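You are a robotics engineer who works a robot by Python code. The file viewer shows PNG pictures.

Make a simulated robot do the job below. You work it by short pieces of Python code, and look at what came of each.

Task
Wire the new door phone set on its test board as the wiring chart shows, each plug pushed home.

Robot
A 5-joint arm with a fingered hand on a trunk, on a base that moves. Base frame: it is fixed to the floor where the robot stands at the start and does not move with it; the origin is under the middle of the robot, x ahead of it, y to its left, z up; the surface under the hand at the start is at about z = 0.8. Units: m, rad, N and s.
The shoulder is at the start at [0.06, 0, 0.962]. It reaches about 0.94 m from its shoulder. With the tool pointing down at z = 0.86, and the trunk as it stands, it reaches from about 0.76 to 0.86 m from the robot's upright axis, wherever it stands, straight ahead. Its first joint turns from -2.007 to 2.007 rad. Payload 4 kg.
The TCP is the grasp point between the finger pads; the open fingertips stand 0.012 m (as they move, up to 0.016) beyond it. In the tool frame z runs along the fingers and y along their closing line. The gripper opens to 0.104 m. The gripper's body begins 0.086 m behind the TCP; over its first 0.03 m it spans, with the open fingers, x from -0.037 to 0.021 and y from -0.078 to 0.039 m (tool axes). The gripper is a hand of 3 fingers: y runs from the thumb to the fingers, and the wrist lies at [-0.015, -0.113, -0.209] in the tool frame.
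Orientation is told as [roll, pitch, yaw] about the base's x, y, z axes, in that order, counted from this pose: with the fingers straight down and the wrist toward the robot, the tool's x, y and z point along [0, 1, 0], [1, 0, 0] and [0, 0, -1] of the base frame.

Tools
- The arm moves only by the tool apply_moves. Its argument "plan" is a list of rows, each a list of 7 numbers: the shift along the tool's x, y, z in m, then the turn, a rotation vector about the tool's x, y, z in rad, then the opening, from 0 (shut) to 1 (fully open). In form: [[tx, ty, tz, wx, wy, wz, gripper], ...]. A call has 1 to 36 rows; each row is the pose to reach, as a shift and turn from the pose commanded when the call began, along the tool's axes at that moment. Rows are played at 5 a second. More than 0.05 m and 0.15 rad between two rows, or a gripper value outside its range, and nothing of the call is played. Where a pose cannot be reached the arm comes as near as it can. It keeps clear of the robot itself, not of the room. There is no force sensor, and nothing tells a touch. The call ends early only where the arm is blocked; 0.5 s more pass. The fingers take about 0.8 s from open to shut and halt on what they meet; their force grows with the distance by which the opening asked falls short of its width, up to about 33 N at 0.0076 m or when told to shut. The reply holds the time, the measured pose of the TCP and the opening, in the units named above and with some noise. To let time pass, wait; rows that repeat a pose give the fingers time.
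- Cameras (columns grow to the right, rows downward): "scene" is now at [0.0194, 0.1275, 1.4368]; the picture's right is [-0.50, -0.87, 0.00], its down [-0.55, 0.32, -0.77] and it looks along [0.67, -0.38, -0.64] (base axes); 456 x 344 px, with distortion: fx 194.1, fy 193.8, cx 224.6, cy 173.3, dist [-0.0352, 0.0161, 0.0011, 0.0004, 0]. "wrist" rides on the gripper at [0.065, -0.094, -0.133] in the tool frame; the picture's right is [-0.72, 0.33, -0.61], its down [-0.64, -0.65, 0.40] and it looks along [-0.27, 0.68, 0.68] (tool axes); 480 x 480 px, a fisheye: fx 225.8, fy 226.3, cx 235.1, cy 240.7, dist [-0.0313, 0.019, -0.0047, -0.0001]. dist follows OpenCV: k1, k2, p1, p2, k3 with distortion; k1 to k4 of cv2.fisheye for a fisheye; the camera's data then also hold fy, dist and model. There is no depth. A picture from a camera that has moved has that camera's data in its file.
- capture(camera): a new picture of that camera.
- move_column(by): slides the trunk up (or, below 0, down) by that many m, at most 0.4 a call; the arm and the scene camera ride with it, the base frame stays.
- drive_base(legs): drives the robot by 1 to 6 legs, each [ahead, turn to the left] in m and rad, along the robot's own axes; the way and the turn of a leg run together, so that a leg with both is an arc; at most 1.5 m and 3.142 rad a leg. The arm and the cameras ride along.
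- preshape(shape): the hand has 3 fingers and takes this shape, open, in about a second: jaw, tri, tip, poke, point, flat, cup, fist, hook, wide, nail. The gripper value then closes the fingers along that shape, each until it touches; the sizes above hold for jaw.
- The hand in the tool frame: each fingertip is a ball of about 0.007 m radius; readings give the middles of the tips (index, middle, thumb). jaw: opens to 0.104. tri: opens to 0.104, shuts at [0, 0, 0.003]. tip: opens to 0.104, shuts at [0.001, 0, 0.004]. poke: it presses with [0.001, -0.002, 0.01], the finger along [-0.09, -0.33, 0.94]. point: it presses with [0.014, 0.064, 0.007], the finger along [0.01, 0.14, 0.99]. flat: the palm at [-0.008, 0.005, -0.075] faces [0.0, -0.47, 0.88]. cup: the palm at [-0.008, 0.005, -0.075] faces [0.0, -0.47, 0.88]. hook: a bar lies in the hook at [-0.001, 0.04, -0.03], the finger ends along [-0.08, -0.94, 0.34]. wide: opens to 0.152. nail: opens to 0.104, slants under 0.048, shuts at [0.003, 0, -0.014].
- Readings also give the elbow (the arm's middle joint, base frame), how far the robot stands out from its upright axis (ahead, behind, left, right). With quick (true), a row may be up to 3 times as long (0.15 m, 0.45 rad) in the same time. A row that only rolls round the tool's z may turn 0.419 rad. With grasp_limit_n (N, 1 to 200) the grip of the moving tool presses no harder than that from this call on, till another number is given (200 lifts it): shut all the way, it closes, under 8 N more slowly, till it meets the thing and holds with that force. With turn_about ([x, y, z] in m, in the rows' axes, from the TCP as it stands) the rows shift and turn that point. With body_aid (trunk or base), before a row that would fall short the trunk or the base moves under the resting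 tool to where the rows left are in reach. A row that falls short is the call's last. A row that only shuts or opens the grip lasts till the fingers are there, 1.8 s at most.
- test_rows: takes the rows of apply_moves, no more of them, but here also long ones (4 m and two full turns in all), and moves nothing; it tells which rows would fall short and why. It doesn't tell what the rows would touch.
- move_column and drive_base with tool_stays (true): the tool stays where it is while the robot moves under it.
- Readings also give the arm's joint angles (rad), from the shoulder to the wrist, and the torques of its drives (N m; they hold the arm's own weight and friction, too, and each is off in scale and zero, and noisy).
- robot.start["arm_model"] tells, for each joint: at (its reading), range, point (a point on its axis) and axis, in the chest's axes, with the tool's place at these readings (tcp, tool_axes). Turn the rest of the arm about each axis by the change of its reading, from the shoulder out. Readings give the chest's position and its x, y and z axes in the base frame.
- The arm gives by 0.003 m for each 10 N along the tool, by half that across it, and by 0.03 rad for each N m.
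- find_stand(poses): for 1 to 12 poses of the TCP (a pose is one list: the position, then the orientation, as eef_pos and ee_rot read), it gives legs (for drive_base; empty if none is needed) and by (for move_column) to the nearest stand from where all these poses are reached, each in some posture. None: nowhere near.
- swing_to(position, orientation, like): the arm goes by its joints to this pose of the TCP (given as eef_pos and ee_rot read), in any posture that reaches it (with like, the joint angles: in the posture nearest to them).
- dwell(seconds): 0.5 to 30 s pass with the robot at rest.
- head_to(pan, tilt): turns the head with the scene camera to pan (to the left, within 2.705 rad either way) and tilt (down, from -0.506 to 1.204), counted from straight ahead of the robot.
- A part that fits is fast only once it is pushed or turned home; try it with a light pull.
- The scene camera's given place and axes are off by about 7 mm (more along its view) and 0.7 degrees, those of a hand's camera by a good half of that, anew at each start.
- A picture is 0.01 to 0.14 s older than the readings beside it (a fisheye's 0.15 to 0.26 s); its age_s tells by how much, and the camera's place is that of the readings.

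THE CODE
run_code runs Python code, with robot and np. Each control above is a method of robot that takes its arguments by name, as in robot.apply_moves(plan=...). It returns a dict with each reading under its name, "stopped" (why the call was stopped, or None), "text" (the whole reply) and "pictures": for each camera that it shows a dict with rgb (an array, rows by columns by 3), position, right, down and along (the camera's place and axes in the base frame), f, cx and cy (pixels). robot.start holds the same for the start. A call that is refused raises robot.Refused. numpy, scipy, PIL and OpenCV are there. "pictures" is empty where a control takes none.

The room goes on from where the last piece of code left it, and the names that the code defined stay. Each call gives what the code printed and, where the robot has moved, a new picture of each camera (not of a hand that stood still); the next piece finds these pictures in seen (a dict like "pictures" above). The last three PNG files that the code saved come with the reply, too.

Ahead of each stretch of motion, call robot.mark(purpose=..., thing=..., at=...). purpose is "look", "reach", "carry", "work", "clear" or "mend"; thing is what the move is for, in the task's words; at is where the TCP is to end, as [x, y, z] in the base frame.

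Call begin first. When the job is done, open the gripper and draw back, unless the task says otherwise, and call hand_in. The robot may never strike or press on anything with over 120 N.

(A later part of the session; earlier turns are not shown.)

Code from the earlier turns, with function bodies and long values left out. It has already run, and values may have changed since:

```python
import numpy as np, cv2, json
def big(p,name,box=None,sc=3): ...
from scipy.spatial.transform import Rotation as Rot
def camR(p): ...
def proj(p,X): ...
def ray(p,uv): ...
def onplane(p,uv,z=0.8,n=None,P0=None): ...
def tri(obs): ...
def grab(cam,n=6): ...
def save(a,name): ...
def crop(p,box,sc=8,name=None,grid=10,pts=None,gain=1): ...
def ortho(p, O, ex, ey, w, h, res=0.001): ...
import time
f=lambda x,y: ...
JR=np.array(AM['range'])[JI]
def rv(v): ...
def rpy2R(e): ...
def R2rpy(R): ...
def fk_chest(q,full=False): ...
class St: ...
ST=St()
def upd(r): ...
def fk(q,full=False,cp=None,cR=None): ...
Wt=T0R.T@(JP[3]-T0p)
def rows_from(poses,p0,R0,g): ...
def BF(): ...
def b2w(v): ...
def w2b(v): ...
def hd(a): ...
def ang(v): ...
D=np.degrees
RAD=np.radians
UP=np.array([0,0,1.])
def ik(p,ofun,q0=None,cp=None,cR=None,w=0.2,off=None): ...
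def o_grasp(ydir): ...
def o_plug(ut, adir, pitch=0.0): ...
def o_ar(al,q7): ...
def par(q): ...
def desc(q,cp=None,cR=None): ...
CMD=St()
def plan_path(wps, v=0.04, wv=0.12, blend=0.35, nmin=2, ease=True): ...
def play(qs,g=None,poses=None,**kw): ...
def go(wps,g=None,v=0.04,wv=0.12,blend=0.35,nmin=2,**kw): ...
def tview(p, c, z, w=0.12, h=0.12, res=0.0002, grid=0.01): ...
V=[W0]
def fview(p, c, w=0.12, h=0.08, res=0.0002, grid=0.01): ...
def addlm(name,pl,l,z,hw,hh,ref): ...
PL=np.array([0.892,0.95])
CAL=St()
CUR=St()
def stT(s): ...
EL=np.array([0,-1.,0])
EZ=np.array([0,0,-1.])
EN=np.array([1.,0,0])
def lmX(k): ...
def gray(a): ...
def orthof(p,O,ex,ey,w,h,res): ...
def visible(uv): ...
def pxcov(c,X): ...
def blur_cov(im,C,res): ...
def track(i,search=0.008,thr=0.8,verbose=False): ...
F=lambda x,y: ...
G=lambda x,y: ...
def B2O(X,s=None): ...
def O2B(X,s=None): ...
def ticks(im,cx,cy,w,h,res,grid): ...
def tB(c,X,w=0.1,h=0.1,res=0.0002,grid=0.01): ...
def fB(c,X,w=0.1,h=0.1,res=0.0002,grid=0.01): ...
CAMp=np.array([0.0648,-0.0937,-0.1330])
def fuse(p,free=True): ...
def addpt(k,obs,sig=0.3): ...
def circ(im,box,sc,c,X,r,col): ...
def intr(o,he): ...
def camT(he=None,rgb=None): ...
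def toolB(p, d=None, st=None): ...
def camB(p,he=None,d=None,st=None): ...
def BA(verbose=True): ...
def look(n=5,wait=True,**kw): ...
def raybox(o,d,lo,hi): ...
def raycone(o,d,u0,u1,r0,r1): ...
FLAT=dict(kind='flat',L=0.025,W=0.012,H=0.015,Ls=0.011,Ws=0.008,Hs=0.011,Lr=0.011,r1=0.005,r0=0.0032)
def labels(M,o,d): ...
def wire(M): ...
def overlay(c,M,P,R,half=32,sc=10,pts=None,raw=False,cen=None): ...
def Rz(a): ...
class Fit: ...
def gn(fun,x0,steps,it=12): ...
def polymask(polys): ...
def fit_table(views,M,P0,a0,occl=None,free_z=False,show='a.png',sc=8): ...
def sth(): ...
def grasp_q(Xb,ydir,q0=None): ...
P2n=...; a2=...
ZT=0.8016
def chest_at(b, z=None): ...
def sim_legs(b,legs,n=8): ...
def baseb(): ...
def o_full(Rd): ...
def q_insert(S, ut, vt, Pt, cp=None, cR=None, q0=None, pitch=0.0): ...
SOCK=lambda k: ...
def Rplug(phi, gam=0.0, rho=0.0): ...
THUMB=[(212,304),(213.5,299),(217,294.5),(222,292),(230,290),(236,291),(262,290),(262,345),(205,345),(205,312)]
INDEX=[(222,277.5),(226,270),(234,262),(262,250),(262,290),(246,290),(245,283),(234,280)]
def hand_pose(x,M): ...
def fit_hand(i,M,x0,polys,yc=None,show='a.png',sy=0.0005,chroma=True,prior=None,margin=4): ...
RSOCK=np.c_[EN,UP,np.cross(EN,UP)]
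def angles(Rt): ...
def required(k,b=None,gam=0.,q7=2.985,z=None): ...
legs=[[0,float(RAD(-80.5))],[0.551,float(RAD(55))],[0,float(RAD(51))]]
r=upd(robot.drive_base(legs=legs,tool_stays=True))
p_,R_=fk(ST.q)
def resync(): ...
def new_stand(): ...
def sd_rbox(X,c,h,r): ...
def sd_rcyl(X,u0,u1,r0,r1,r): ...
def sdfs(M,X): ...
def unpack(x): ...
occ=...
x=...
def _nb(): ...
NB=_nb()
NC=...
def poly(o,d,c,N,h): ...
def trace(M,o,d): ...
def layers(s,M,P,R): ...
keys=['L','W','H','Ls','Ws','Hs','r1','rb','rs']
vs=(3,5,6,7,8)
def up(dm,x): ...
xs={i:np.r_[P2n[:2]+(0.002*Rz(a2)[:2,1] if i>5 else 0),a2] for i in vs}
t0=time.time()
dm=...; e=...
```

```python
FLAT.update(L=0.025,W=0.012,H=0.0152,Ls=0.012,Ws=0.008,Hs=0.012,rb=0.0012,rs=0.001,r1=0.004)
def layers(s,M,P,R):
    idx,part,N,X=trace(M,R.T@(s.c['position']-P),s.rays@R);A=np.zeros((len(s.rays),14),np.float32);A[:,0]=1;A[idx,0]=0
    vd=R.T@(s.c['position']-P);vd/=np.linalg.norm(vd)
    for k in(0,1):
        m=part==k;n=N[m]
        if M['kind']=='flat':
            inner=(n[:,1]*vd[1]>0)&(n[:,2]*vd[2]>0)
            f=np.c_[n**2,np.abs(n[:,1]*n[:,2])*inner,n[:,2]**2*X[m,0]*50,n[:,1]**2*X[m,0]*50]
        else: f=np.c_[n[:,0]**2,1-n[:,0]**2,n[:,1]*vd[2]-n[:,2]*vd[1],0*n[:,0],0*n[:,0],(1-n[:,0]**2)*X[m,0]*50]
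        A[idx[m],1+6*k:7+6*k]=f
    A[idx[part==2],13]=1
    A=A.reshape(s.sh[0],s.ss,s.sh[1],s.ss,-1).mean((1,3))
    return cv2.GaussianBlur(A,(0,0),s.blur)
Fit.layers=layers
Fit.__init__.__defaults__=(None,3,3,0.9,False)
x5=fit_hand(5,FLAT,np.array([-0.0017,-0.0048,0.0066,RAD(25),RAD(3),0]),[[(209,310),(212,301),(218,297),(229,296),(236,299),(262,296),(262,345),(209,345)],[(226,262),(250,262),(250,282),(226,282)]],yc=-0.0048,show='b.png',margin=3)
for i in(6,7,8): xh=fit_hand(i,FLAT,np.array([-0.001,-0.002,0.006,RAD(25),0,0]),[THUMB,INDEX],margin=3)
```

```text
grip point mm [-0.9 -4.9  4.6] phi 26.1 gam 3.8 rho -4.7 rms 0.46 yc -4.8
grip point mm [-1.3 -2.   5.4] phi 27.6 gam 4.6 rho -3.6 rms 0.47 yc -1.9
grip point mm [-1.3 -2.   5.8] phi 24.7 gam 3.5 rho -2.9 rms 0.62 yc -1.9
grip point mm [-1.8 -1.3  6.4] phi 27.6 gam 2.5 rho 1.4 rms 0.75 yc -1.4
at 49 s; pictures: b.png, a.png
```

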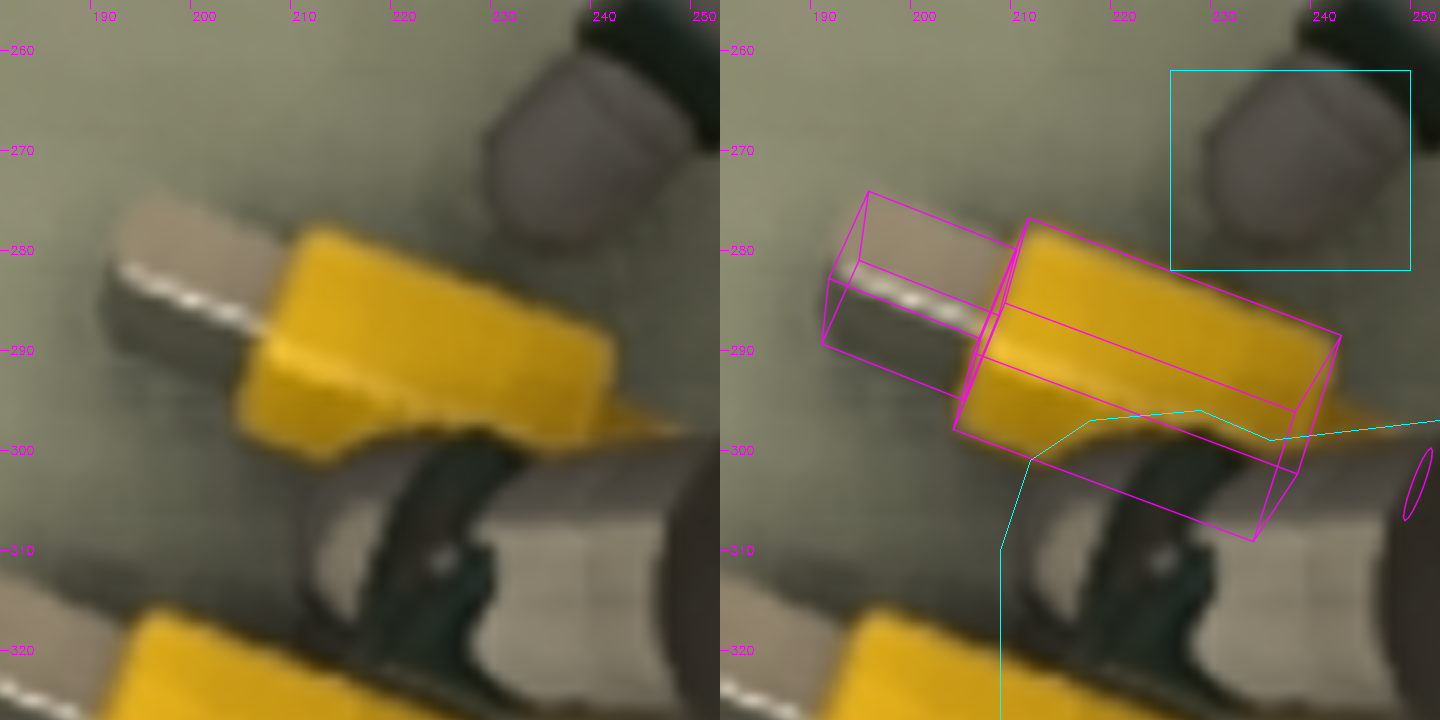

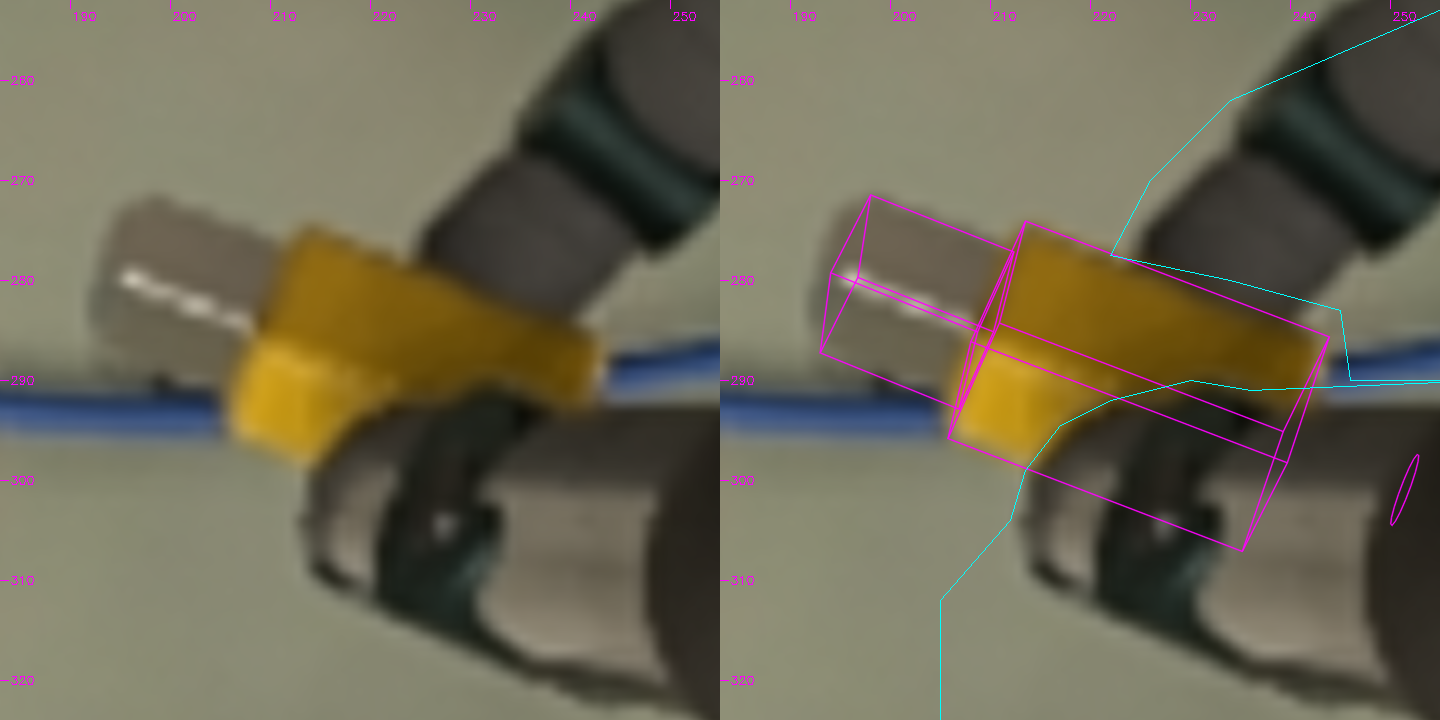

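```python
ZT=0.802;PINY=np.array([0.0004,-0.0016,0.004])
def q_stand(Xb,ang3,q0=None,off=PINY):
    w=Rplug(*ang3)[:,2]
    q,e=ik(B2O(Xb),lambda R,q:(R@w)[:2],q0 if q0 is not None else [ST.q[0],0.8,1.6,0.3,ang3[0]*1.4],off=off)
    if e>3e-4 or (fk(q)[1]@w)[2]<0: print('BAD ik',e,q)
    return q
an,q,e,_=required('hP',q7=2.99);print('needed',D(an).round(1),desc(q))
XP=np.array([0.765,-0.185,ZT+0.0098])
a0=np.array([RAD(27),RAD(2.5),RAD(3)])
qa=q_stand(XP,a0);qb=q_stand(XP+UP*0.03,a0,qa);qd=q_stand(XP,an,qa)
for q in(qb,qa,qd):print(desc(q))
print('plug dir',D(ang(fk(qa)[1]@Rplug(*a0)[:,0])),D(ang(fk(qd)[1]@Rplug(*an)[:,0])))
qs=plan_path([par(qb)+[0,0,0.012,0,0],par(qa)+[0,0,0.004,0,0]],v=0.025,wv=0.1,blend=0.4);print(len(qs))
r=play(qs+[qa]);print(r['joint torques'])
p=look(verbose=1,free=False);print(ST.r['joint torques'],w2b(ST.p-CMD.p))
xh=fit_hand(len(V)-1,FLAT,xh,[THUMB,INDEX],margin=3)
tp,tR=toolB(p);print('in board',(tp+tR@hand_pose(xh,FLAT)[1]).round(4),(tR@hand_pose(xh,FLAT)[2]).round(3))
```

```text
needed [60.4 -0.   7.6] q [-0.44  0.76  1.53 -0.01  2.99] tcp [ 0.87 -0.23  0.85] tilt 60.4 ytilt -82.4 ydir -90.6 wrist [ 0.68  -0.302  0.975] elbow [ 0.413 -0.418  1.18 ] cam [ 0.786 -0.337  0.96 ]
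q [-0.5   0.61  1.66  0.04  0.67] tcp [ 0.767 -0.189  0.845] tilt 27.1 ytilt 3.0 ydir -3.2 wrist [ 0.638 -0.291  1.018] elbow [ 0.374 -0.422  1.218] cam [ 0.665 -0.186  0.988]
q [-0.5   0.66  1.67 -0.02  0.67] tcp [ 0.767 -0.189  0.815] tilt 27.1 ytilt 3.0 ydir -3.2 wrist [ 0.638 -0.291  0.988] elbow [ 0.386 -0.417  1.206] cam [ 0.665 -0.186  0.958]
q [-0.49  0.75  1.91 -0.77  1.14] tcp [ 0.765 -0.191  0.814] tilt 60.4 ytilt 7.6 ydir -20.9 wrist [ 0.582 -0.323  0.888] elbow [ 0.405 -0.41   1.185] cam [ 0.633 -0.23   0.922]
plug dir 89.30271209133167 69.08397825452222
12
t 51.6 tcp(b) [ 0.7661 -0.188   0.8134]  meas-cmd mm [-0.6  0.9 -1.9] mrad [-2.  3.  3.] w 0.0069 chest z 0.9615
[-0.49, -11.38, 0.24, -9.19, 0.11, -0.7, 0.05]
he [-1.7 -1.4  3.2  1.1  2.   1.9  0.6 -0.1  0.  -0.6] +- [0.6 0.7 1.1 2.5 2.2 1.9] planes [0.8884 0.947 ] [1.3 1.6] sock z 0.8505 stand 1 [-0.2  1.  10.2]
 v 9 8 rms 0.06 d [-0.   0.1  0.3  1.  -2.  -0.6]
[-0.45, -10.94, 0.36, -9.04, 0.06, -0.61, 0.1] [-0.00059736  0.00078209 -0.00185649]
grip point mm [-1.3 -1.5  5.7] phi 27.2 gam 3.3 rho -1.2 rms 0.49 yc -1.4
in board [ 0.7641 -0.17    0.8084] [[-0.013 -0.997 -0.073]
 [ 1.    -0.013  0.003]
 [-0.004 -0.073  0.997]]
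at 52 s; pictures: scene, wrist, a.png
```

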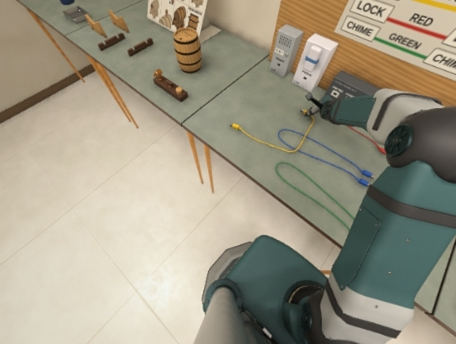

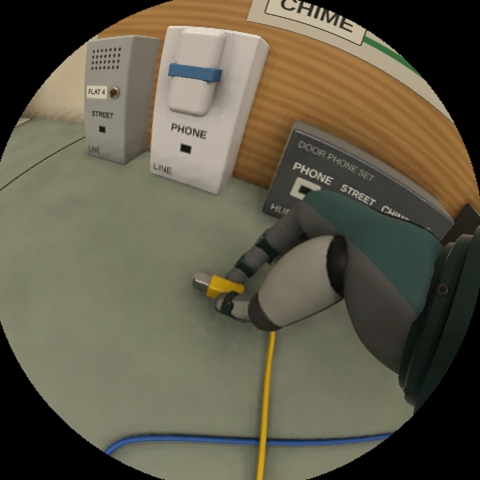

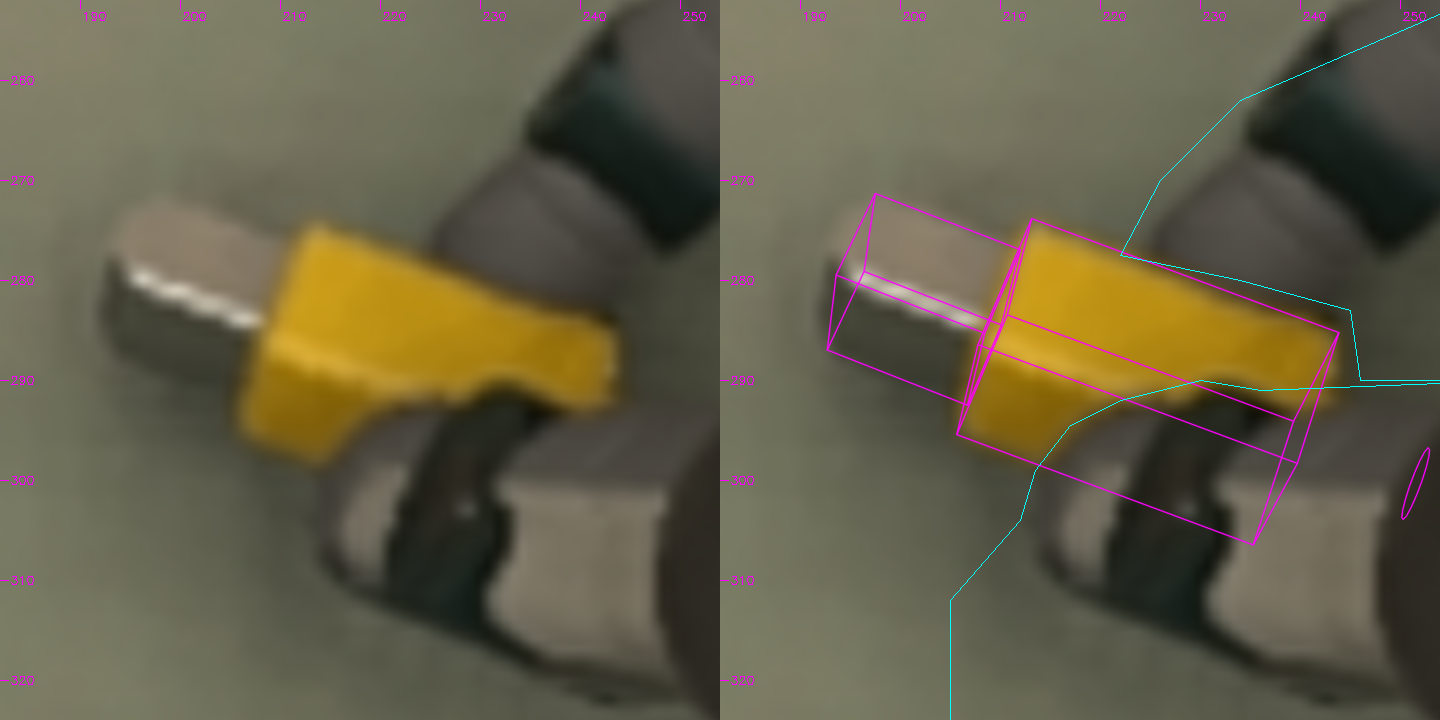

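```python
robot.mark(purpose='work',thing='yellow plug: turn it in the pinch against the bench',at=B2O(XP).round(3).tolist())
def pivot(X,a0,a1,n=8,force=2,dz=0.):
    qs=[];q=CMD.q
    w=np.ones(n);w[0]=0.5;w[-1]=0.5
    for s in np.cumsum(w)/w.sum():
        q=q_stand(X+UP*dz*s,a0+(a1-a0)*s,q);qs.append(q)
    return play(qs,grasp_limit_n=force)
r=pivot(XP,a0,an,n=9,dz=-0.0003);print(r['joint torques'],r['fingertips'])
p=look(verbose=1,free=False);print(ST.r['joint torques'],w2b(ST.p-CMD.p),ST.r['width'])
xh=fit_hand(len(V)-1,FLAT,np.r_[xh[:3],an],[THUMB],margin=3)
tp,tR=toolB(p);print('in board',(tp+tR@hand_pose(xh,FLAT)[1]).round(4),(tR@hand_pose(xh,FLAT)[2]).round(3))
```

```text
t 54.2 tcp(b) [ 0.7637 -0.1908  0.8133]  meas-cmd mm [-1.6 -0.3 -0. ] mrad [-4.  0. -0.] w 0.0087 chest z 0.9614
[-0.89, -10.76, 0.44, -7.78, 0.17, -1.03, 0.07] [[0.001, 0.0095, 0.0049], [-0.0091, -0.0028, -0.0522], [0.0005, -0.013, 0.0034]]
he [-1.8 -1.5  3.4 -0.8  4.5  1.1  1.5  1.9  1.3 -1.2] +- [0.6 0.6 1.  1.9 1.8 1.7] planes [0.8885 0.947 ] [1.3 1.5] sock z 0.8498 stand 1 [-0.1  0.6  8.1]
 v 10 16 rms 0.04 d [ 1.  -0.1  0.3  2.8 -2.2  1.4]
[-0.82, -11.53, 0.32, -7.61, 0.13, -0.94, 0.02] [-1.52823759e-03 -9.17593679e-05 -2.23248762e-04] 0.0087
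grip point mm [-2.8 -1.7  5.2] phi 55.0 gam 5.8 rho -0.1 rms 0.61 yc -1.7
in board [ 0.7682 -0.1722  0.8096] [[ 0.239 -0.958 -0.16 ]
 [ 0.967  0.249 -0.044]
 [ 0.082 -0.144  0.986]]
at 55 s; pictures: scene, wrist, a.png
```

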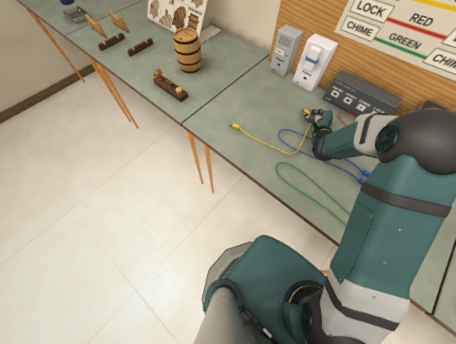

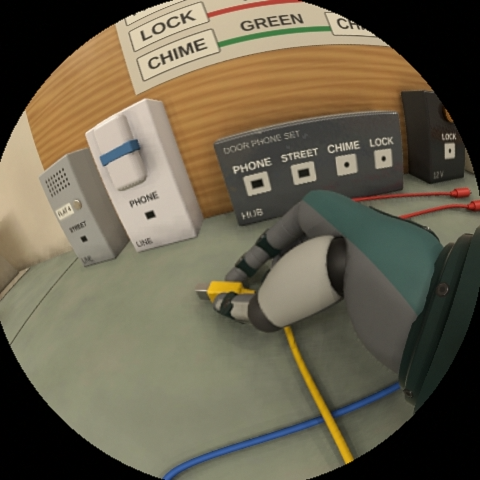

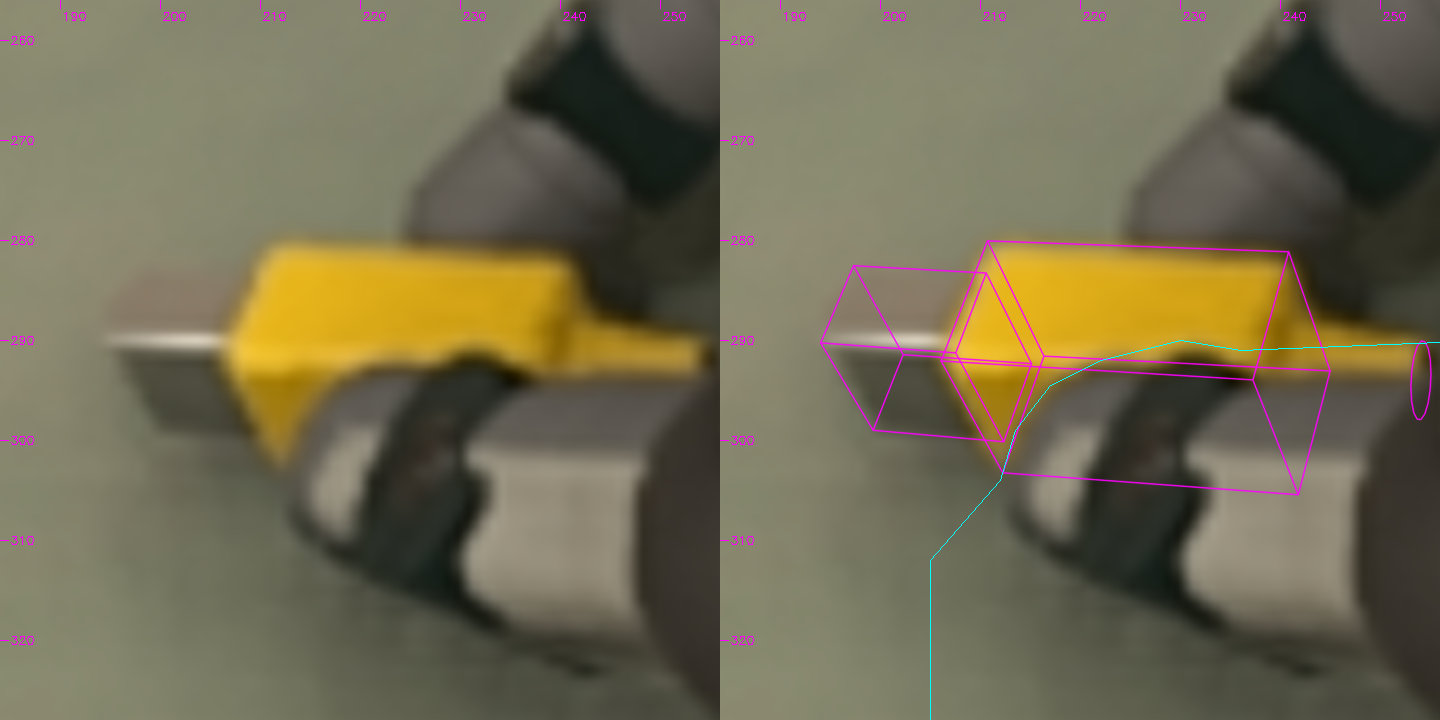

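```python
vdir=Rz(RAD(69))[:,1]
XP2=XP-vdir*0.009-UP*0.0016
a1=an+[RAD(1.5),0,0];qs=[];q=CMD.q
for s in(0.25,0.6,0.9,1.0):
    q=q_stand((XP-UP*0.0003)*(1-s)+XP2*s,an+(a1-an)*s,q);qs.append(q)
r=play(qs);print(r['joint torques'],r['fingertips'])
p=look(verbose=1,free=False);print(ST.r['joint torques'],w2b(ST.p-CMD.p),ST.r['width'])
xh=fit_hand(len(V)-1,FLAT,np.r_[xh[:3],an],[THUMB],margin=3)
tp,tR=toolB(p);print('in board',(tp+tR@hand_pose(xh,FLAT)[1]).round(4),(tR@hand_pose(xh,FLAT)[2]).round(3))
```

```text
t 55.8 tcp(b) [ 0.7719 -0.1923  0.8123]  meas-cmd mm [-1.6  1.1  0.4] mrad [-2. -2.  1.] w 0.0087 chest z 0.9614
[-0.64, -11.44, 0.03, -7.51, 0.05, -1.14, 0.12] [[0.001, 0.0095, 0.0049], [-0.0085, -0.0026, -0.0526], [0.001, -0.0149, 0.0029]]
he [-1.8 -1.3  3.6  0.1  4.4  1.1  1.3  2.   1.1 -1.2] +- [0.6 0.6 0.9 1.7 1.7 1.6] planes [0.8886 0.9468] [1.3 1.4] sock z 0.8498 stand 1 [0.2 0.5 8. ]
 v 11 16 rms 0.04 d [ 1.3 -0.   0.2  1.4 -2.3  1.2]
[-0.62, -11.43, -0.01, -7.88, 0.06, -1.0, 0.06] [-0.00175776  0.00095093  0.0003727 ] 0.0087
grip point mm [-2.  -3.2  2.9] phi 61.5 gam 2.8 rho 1.3 rms 0.63 yc -2.7
in board [ 0.7759 -0.1746  0.8093] [[ 0.317 -0.942 -0.11 ]
 [ 0.948  0.315  0.034]
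 [ 0.003 -0.115  0.993]]
at 56 s; pictures: scene, wrist, a.png
```

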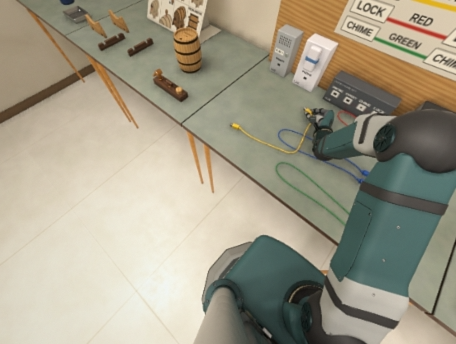

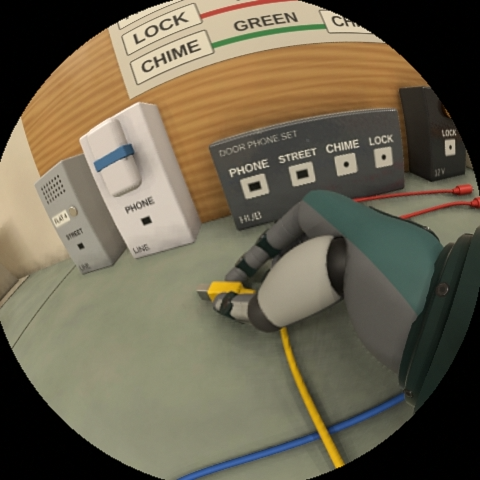

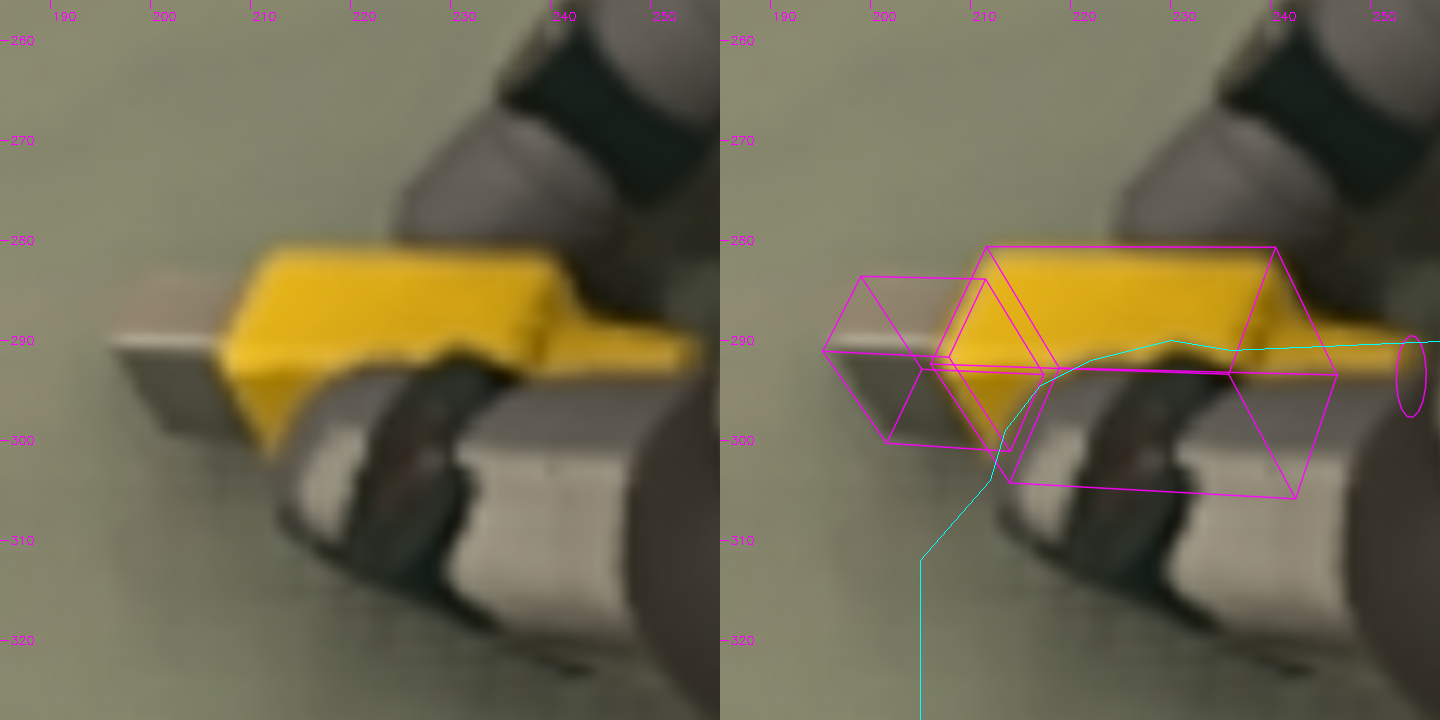

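```python
HP=np.array([(0,0.017,0.004),(0,0.01,0.011),(0,-0.022,0.003),(-0.019,0.03,-0.03),(-0.011,0.041,-0.04),(-0.028,0.039,-0.08),(0.024,0.039,-0.08),(-0.028,0.03,-0.116),(0.021,0.03,-0.116),(-0.037,-0.045,-0.086),(0.024,0.025,-0.045)])
def clear(qs):
    zs=[];ns=[]
    for q in qs:
        P,R=fk(q);X=O2B(P+HP@R.T);W=O2B(P+R@Wt);C=O2B(P+R@CAMp)
        zs.append(min(X[:,2].min(),W[2]-0.055,C[2]-0.025)-ZT);ns.append(PL[0]-max(X[:,0].max(),W[0]+0.055,C[0]+0.025))
    print('over bench mm',(np.array(zs)*1e3).round(0),'to face mm',(np.array(ns)*1e3).round(0))
def sock_centre(k,i,half=0.011):
    c=camB(V[i]);X=SOCK(k);im,_=orthof(c,X,EL,EZ,2*half,2*half*0.85,0.0002);g=gray(im);w=np.clip((np.percentile(g,85)*0.5+g.min()*0.5-g)/(np.percentile(g,85)-g.min())*3+0.5,0,1)
    H,W=g.shape;yy,xx=np.mgrid[:H,:W];mx=(w*xx).sum()/w.sum();my=(w*yy).sum()/w.sum()
    return X+EL*(mx-W//2)*0.0002+EZ*(my-H//2)*0.0002,np.sqrt(12*(w*(xx-mx)**2).sum()/w.sum())*0.2,np.sqrt(12*(w*(yy-my)**2).sum()/w.sum())*0.2
SOFF={}
for k in('street','phone','hP','hS','hC','hL','lock'):
    o=[(sock_centre(k,i)) for i in(7,10,11) if k in V[i]['obs']]
    SOFF[k]=np.mean([a[0] for a in o],0)-SOCK(k);print(k,[((a[0]-SOCK(k))[1:]*1e3).round(2).tolist()+[round(a[1],1),round(a[2],1)] for a in o])
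HOLE=lambda k:SOCK(k)+SOFF.get(k,0)
Q7=2.997
def q_flat(k,gap,x,rho_bias=RAD(4),share=1.0,q0=None,dl=0,dz=0):
    # tip of the shell `gap` before the face; plug level in pitch
    _,Pt,Rt=hand_pose(x,FLAT);tip=Pt+Rt[:,0]*FLAT['Ls']
    q,e=ik(B2O(HOLE(k)+[-gap,dl,dz]),lambda R,q:[q[4]-Q7,(R@Rt[:,0])[2]],q0 if q0 is not None else [ST.q[0],0.8,1.5,0,2.98],off=tip)
    Rb=stT(CUR.stand)[0]@fk(q)[1]@Rt@rv([rho_bias,0,0]);print('gap %.1f misfit roll,pitch,yaw'%(gap*1e3),D(Rot.from_matrix(Rb@RSOCK.T).as_rotvec()).round(1),'e %.4f'%e)
    return q
JR[4]=[-3.0119,3.0119]
q1=q_flat('hP',0.015,xh);print(desc(q1))
s0=par(CMD.q);s0[:3]=CMD.p;s1=s0+[0,0,0.03,0.05,0.1];s3=par(q1);s2=0.45*s1+0.55*s3;s2[2]=s3[2]+0.008
qs=plan_path([s1,s2,s3],v=0.02,wv=0.12);print(len(qs));clear(qs)
```

```text
street [[0.42, 0.13, np.float64(12.3), np.float64(8.7)], [0.25, 0.2, np.float64(12.2), np.float64(8.7)]]
phone [[0.14, -0.01, np.float64(12.8), np.float64(9.1)], [0.1, 0.0, np.float64(12.8), np.float64(9.0)]]
hP [[0.25, 0.45, np.float64(13.1), np.float64(9.0)], [0.26, 0.55, np.float64(12.9), np.float64(8.9)], [0.28, 0.57, np.float64(12.9), np.float64(9.0)]]
hS [[0.05, 0.18, np.float64(13.0), np.float64(8.9)], [0.08, 0.26, np.float64(13.0), np.float64(9.0)], [0.07, 0.27, np.float64(13.0), np.float64(9.1)]]
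hC [[0.06, -0.1, np.float64(5.5), np.float64(5.3)], [0.1, -0.01, np.float64(5.6), np.float64(5.5)], [0.05, -0.03, np.float64(5.6), np.float64(5.4)]]
hL [[-0.02, -0.38, np.float64(5.6), np.float64(5.5)], [0.05, -0.26, np.float64(5.6), np.float64(5.4)], [-0.02, -0.25, np.float64(5.5), np.float64(5.5)]]
lock [[0.33, 0.12, np.float64(7.0), np.float64(5.7)], [0.36, 0.28, np.float64(5.4), np.float64(5.6)], [0.15, 0.26, np.float64(6.0), np.float64(5.5)]]
gap 15.0 misfit roll,pitch,yaw [-3.1 -0.   1.7] e 0.0000
q [-0.46  0.71  1.61  0.01  3.  ] tcp [ 0.845 -0.232  0.848] tilt 43.1 ytilt -81.1 ydir -107.4 wrist [ 0.661 -0.304  0.982] elbow [ 0.4   -0.421  1.195] cam [ 0.766 -0.338  0.962]
18
over bench mm [16. 31. 33. 31. 29. 27. 25. 21. 18. 16. 13. 12. 10.  9.  9.  9.  9.  9.] to face mm [93. 93. 90. 89. 85. 81. 77. 73. 69. 65. 61. 57. 52. 48. 44. 39. 36. 35.]
at 56 s; pictures: none, as the robot has not moved
```

```python
robot.mark(purpose='carry',thing='yellow plug to the hub port PHONE',at=B2O(HOLE('hP')-EN*0.018).round(3).tolist())
q_now=ik(CMD.p,o_full(CMD.R),CMD.q)[0]
r=play([q_now]+qs,grasp_limit_n=15);print(r['joint angles'],r['joint torques'],r['fingertips'])
p=look(verbose=1);print(ST.r['joint angles'],w2b(ST.p-CMD.p),ST.r['width'],list(p['obs']))
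xh=fit_hand(len(V)-1,FLAT,xh,[THUMB],margin=3)
```

```text
t 60.6 tcp(b) [ 0.843  -0.2317  0.8475]  meas-cmd mm [-1.5 -0.  -0.3] mrad [ 1. -0.  0.] w 0.0070 chest z 0.9614
[-0.457, 0.703, 0.0, 1.618, 0.0, 0.002, 2.998] [-0.7, -11.85, 0.35, -10.54, 0.13, -0.85, -0.06] [[0.0012, 0.0073, 0.0036], [-0.0083, -0.0033, -0.0578], [-0.0007, -0.0119, 0.001]]
he [-2.1 -1.2  3.5  0.   4.   0.7  1.4  2.   1.  -1.2] +- [0.5 0.5 0.8 1.4 1.5 1.5] planes [0.8882 0.9465] [1.1 1.3] sock z 0.8497 stand 1 [0.3 0.5 8. ]
 v 12 6 rms 0.05 d [ 0.2 -0.1  0.5 -0.2 -0.8  0.7]
[-0.456, 0.703, 0.0, 1.618, 0.0, 0.002, 2.997] [-0.00125178 -0.00015398 -0.00055958] 0.007 ['phone', 'tPHONE', 'hP', 'hS', 'hC', 'hL']
grip point mm [-3.6 -1.1  6.3] phi 59.0 gam 8.6 rho 9.3 rms 0.71 yc -2.3
at 61 s; pictures: scene, wrist, a.png
```

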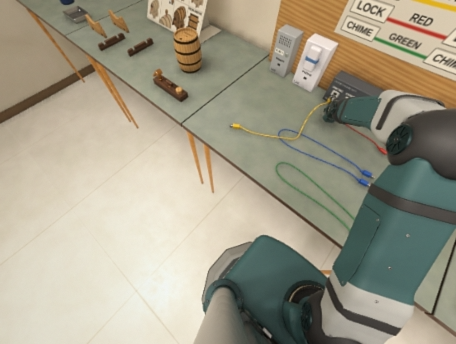

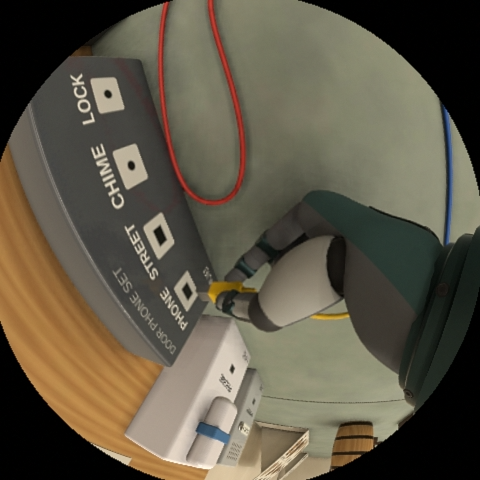

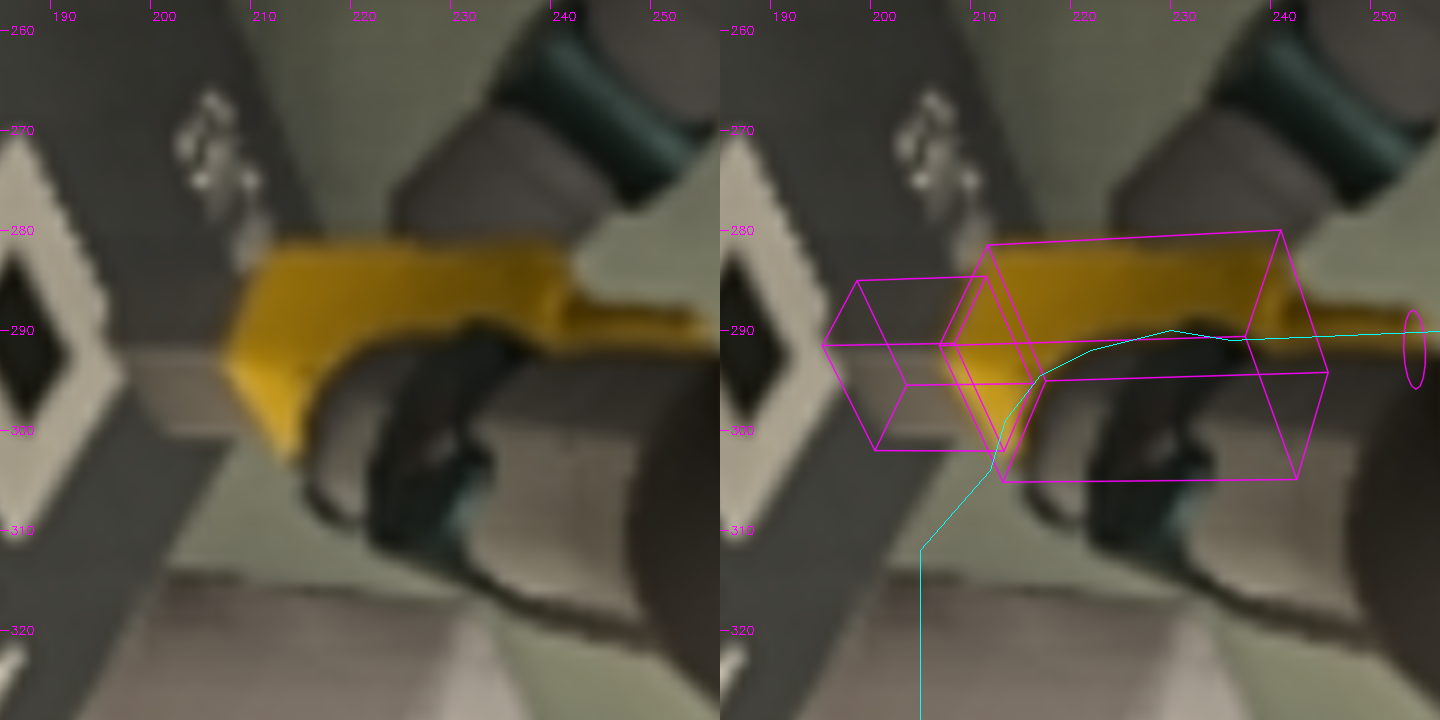

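```python
def enh(p,box,sc=16,lo=20,hi=170,g=0.7):
    q=dict(p);q['rgb']=255*np.clip((p['rgb']-lo)/(hi-lo),0,1)**g;return crop(q,box,sc,grid=5)
def yel(p,box,sc=16):
    a=p['rgb'];y=((a[...,0]+a[...,1])/2-a[...,2])/(a.sum(2)/3+10);q=dict(p);q['rgb']=np.repeat(y[...,None]*220,3,2);return crop(q,box,sc,grid=5)
box=(178,272,262,312)
save(np.vstack([enh(V[11],box,hi=230),enh(V[12],box)]),'a.png');save(np.vstack([yel(V[11],box),yel(V[12],box)]),'b.png')
```

```text
at 61 s; pictures: a.png, b.png
```

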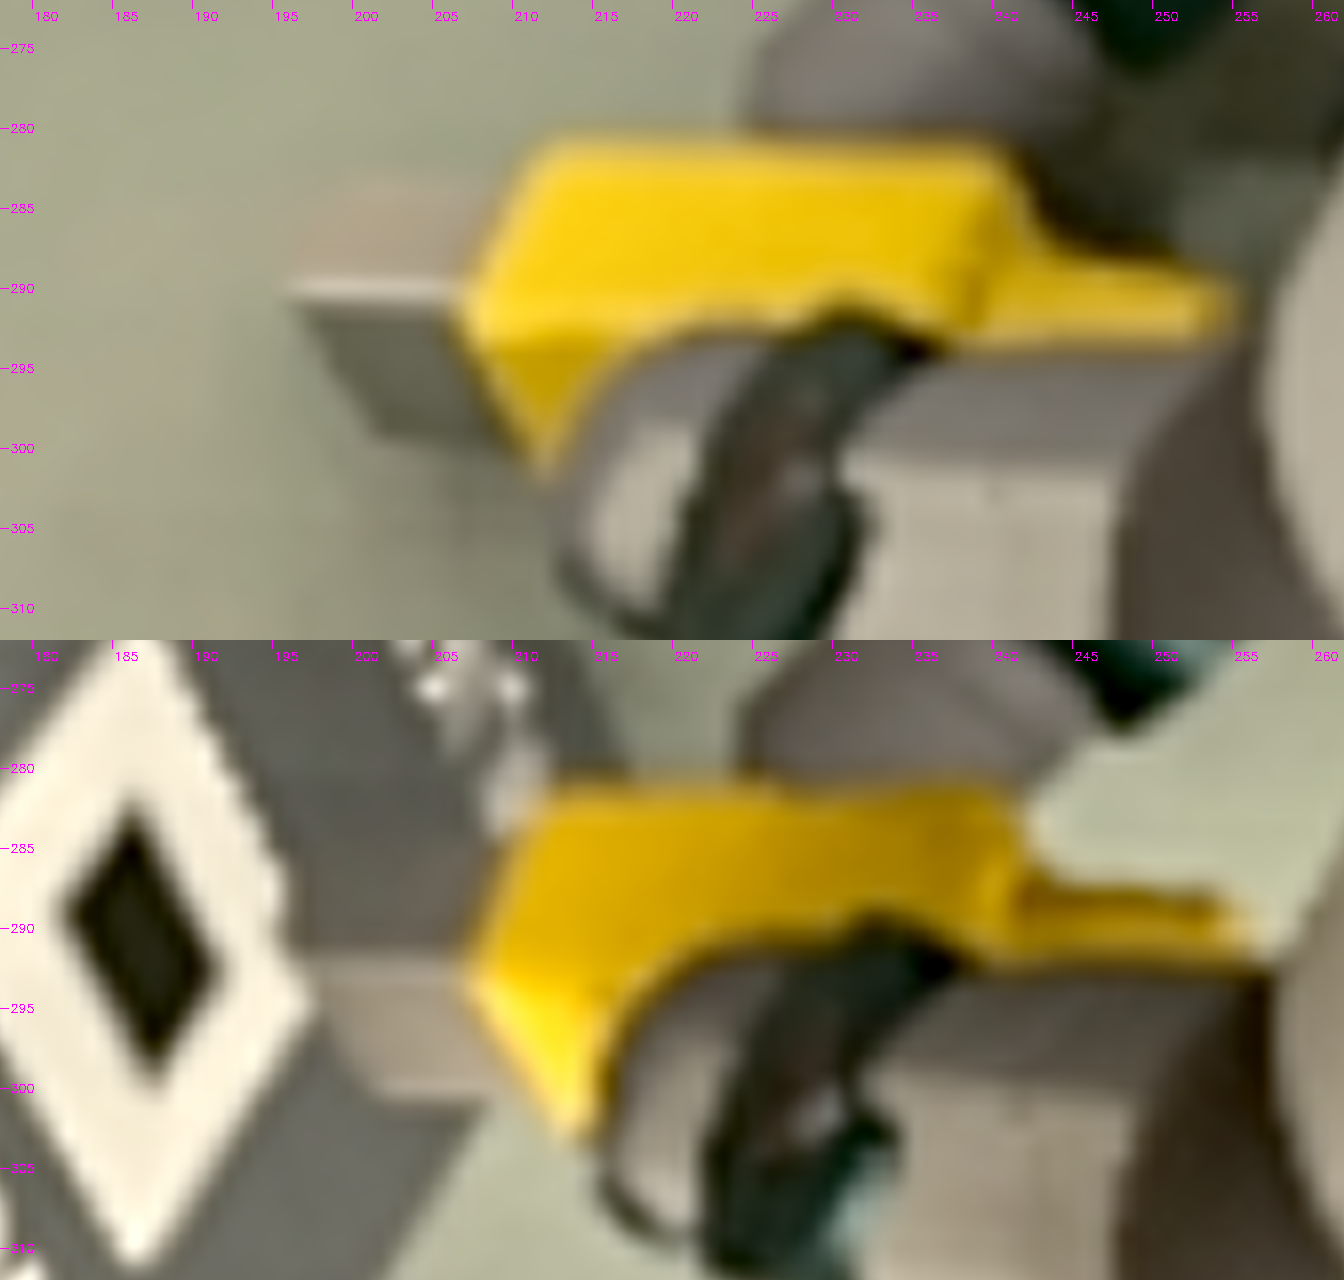

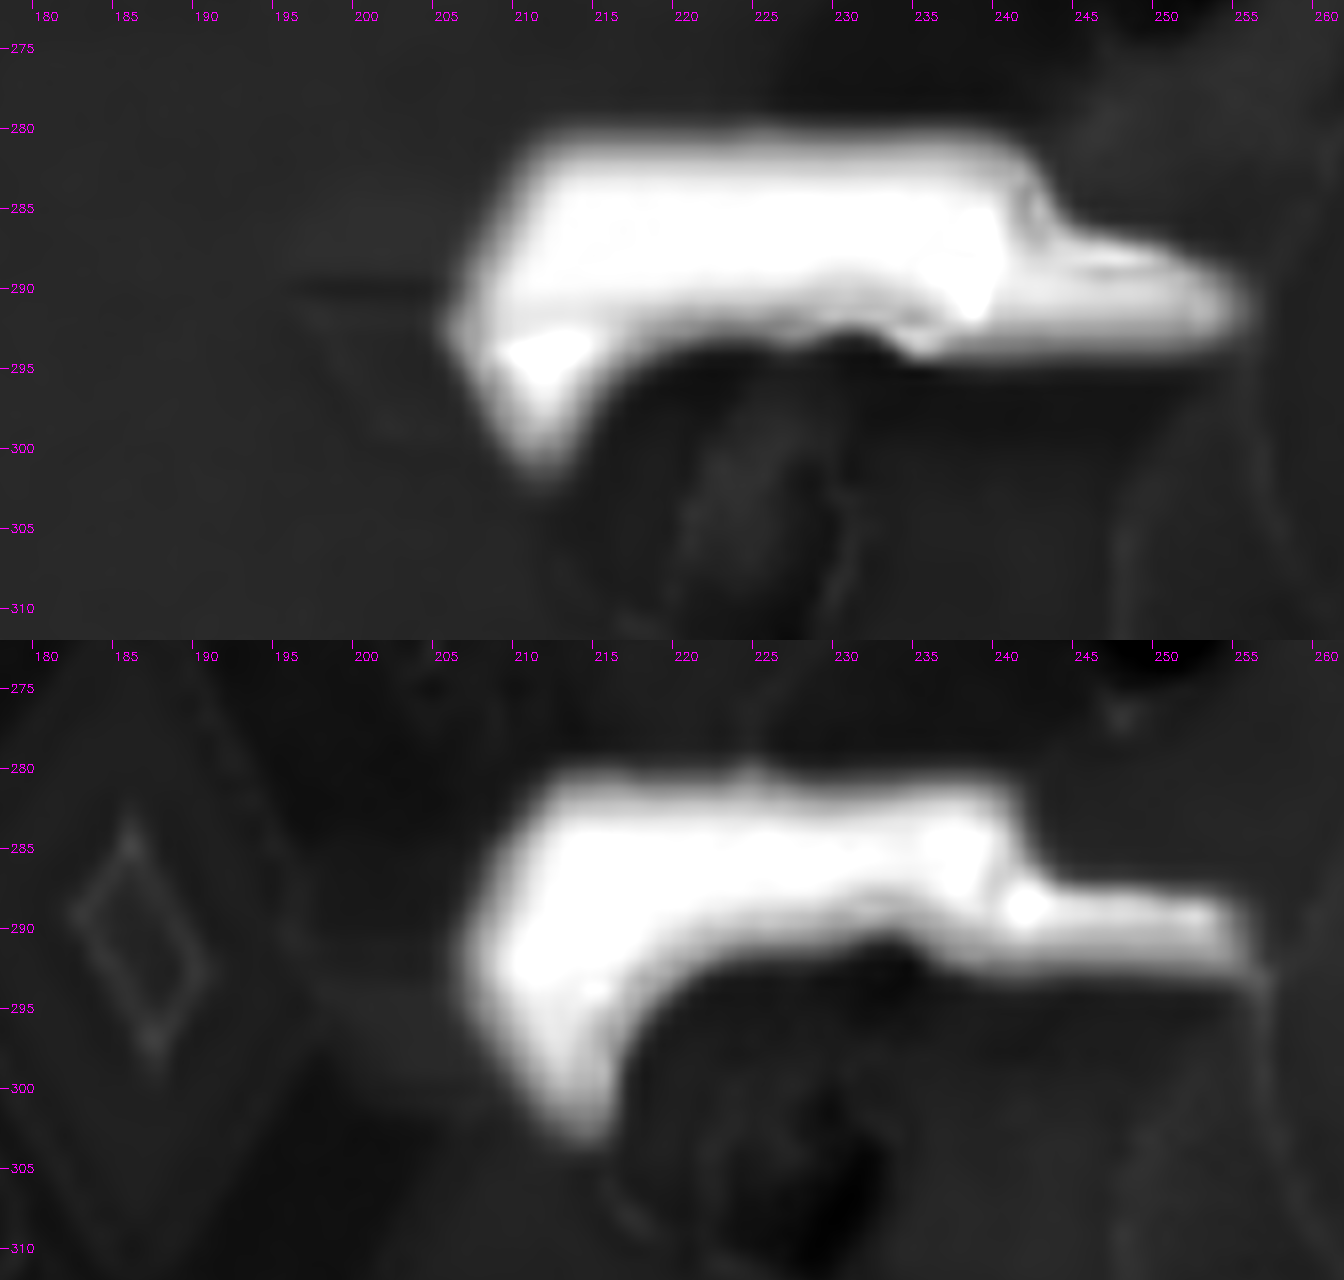

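```python
def tip_from_px(uv,y):
    c=camT();return onplane(c,uv,n=np.array([0,1.,0]),P0=np.array([0,y,0]))[0]
TIP=tip_from_px((200.6,292.8),-0.0048);RT=Rplug(RAD(61),RAD(5.5),RAD(7));print('tip',TIP*1e3,'grip pt',(TIP-RT[:,0]*0.027)*1e3)
def tipstate(k,i=-1):
    tp,tR=toolB(V[i]);d=tp+tR@TIP-HOLE(k);e=D(Rot.from_matrix(tR@RT@RSOCK.T).as_rotvec())
    print('tip-hole mm (n,l,z)',(d*1e3).round(2),'misfit',e.round(1),'hole px',proj(camB(V[i]),HOLE(k))[0].round(2),'tip px',proj(camT(),TIP)[0].round(2));return d
def servo_q(k,want,pitch=0.,i=-1,q7=None):
    # commanded joints that bring the tip to HOLE+want, from the offset seen in view i
    p=V[i];tp,tR=toolB(p);Rs=stT(CUR.stand)[0]
    dR=Rs.T@tR@p['cR'].T;dP=B2O(tp+tR@TIP)-(p['cp']+p['cR']@TIP)
    q,e=ik(B2O(HOLE(k)+want)-dP,lambda R,q:[q[4]-(Q7 if q7 is None else q7),(dR@R@RT[:,0])[2]-np.sin(pitch)],CMD.q,off=TIP)
    if e>2e-4: print('BAD',e)
    return q
def tip_path(qs_way,step=0.003):
    out=[];q0=ik(CMD.p,o_full(CMD.R),CMD.q)[0]
    for q1 in qs_way:
        a=fk(q0);b=fk(q1);n=max(1,int(np.ceil(np.linalg.norm(a[0]+a[1]@TIP-b[0]-b[1]@TIP)/step)))
        out+=[q0+(q1-q0)*s for s in np.arange(1,n+1)/n];q0=q1
    return out
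tipstate('hP')
robot.mark(purpose='work',thing='yellow plug into the hub port PHONE',at=B2O(HOLE('hP')-EN*0.018).round(3).tolist())
r=play(tip_path([servo_q('hP',np.array([-0.004,0,0]))],0.004))
p=look(verbose=1);print(list(p['obs']));tipstate('hP')
def shell_overlay(p,k,box=(180,272,262,312),name='a.png',M=None):
    M=M or FLAT;im=enh(p,box,hi=200);im2=im.copy();c=camT();Pt=TIP-RT[:,0]*M['Ls']
    for a,b in wire(M):
        uv=(proj(c,[Pt+RT@a,Pt+RT@b])-box[:2])*16;cv2.line(im2,tuple(np.round(uv[0]*16).astype(int)),tuple(np.round(uv[1]*16).astype(int)),(255,0,255),1,cv2.LINE_AA,4)
    if M['kind']=='flat': ring=[np.array([0,a*.0065,b*.0045]) for a,b in((1,1),(1,-1),(-1,-1),(-1,1))]
    else: ring=[np.array([0,np.cos(t),np.sin(t)])*0.0032 for t in np.linspace(0,2*np.pi,20)]
    uv=(proj(camB(p),HOLE(k)+np.array(ring))-box[:2])*16;cv2.polylines(im2,[np.round(uv*16).astype(np.int32)],True,(0,255,255),1,cv2.LINE_AA,4)
    save(np.vstack([im,im2]),name)
shell_overlay(p,'hP')
```

```text
tip [10.1775289  -4.8        27.53649925] grip pt [-2.85206773 -2.21216468  4.0304847 ]
tip-hole mm (n,l,z) [-14.76   0.15   0.71] misfit [-1.4 -2.8  1.7] hole px [186.73 290.93] tip px [200.6 292.8]
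t 62.2 tcp(b) [ 0.8537 -0.2314  0.8489]  meas-cmd mm [-1.5  0.4  0.3] mrad [ 2. -2.  3.] w 0.0069 chest z 0.9614
he [-2.4 -1.1  3.4  0.2  4.7  1.4  1.6  1.8  1.3 -1.2] +- [0.4 0.4 0.8 1.3 1.4 1.5] planes [0.888  0.9462] [1.1 1.2] sock z 0.8499 stand 1 [0.2 0.4 8.9]
 v 13 6 rms 0.09 d [ 0.4 -0.1 -0.1 -1.   1.7  1. ]
['phone', 'tPHONE', 'line2', 'hS', 'hC', 'hL']
tip-hole mm (n,l,z) [-3.56  0.82 -0.68] misfit [-2.6  0.1  1.5] hole px [196.49 292.54] tip px [200.8  292.84]
at 63 s; pictures: scene, wrist, a.png
```

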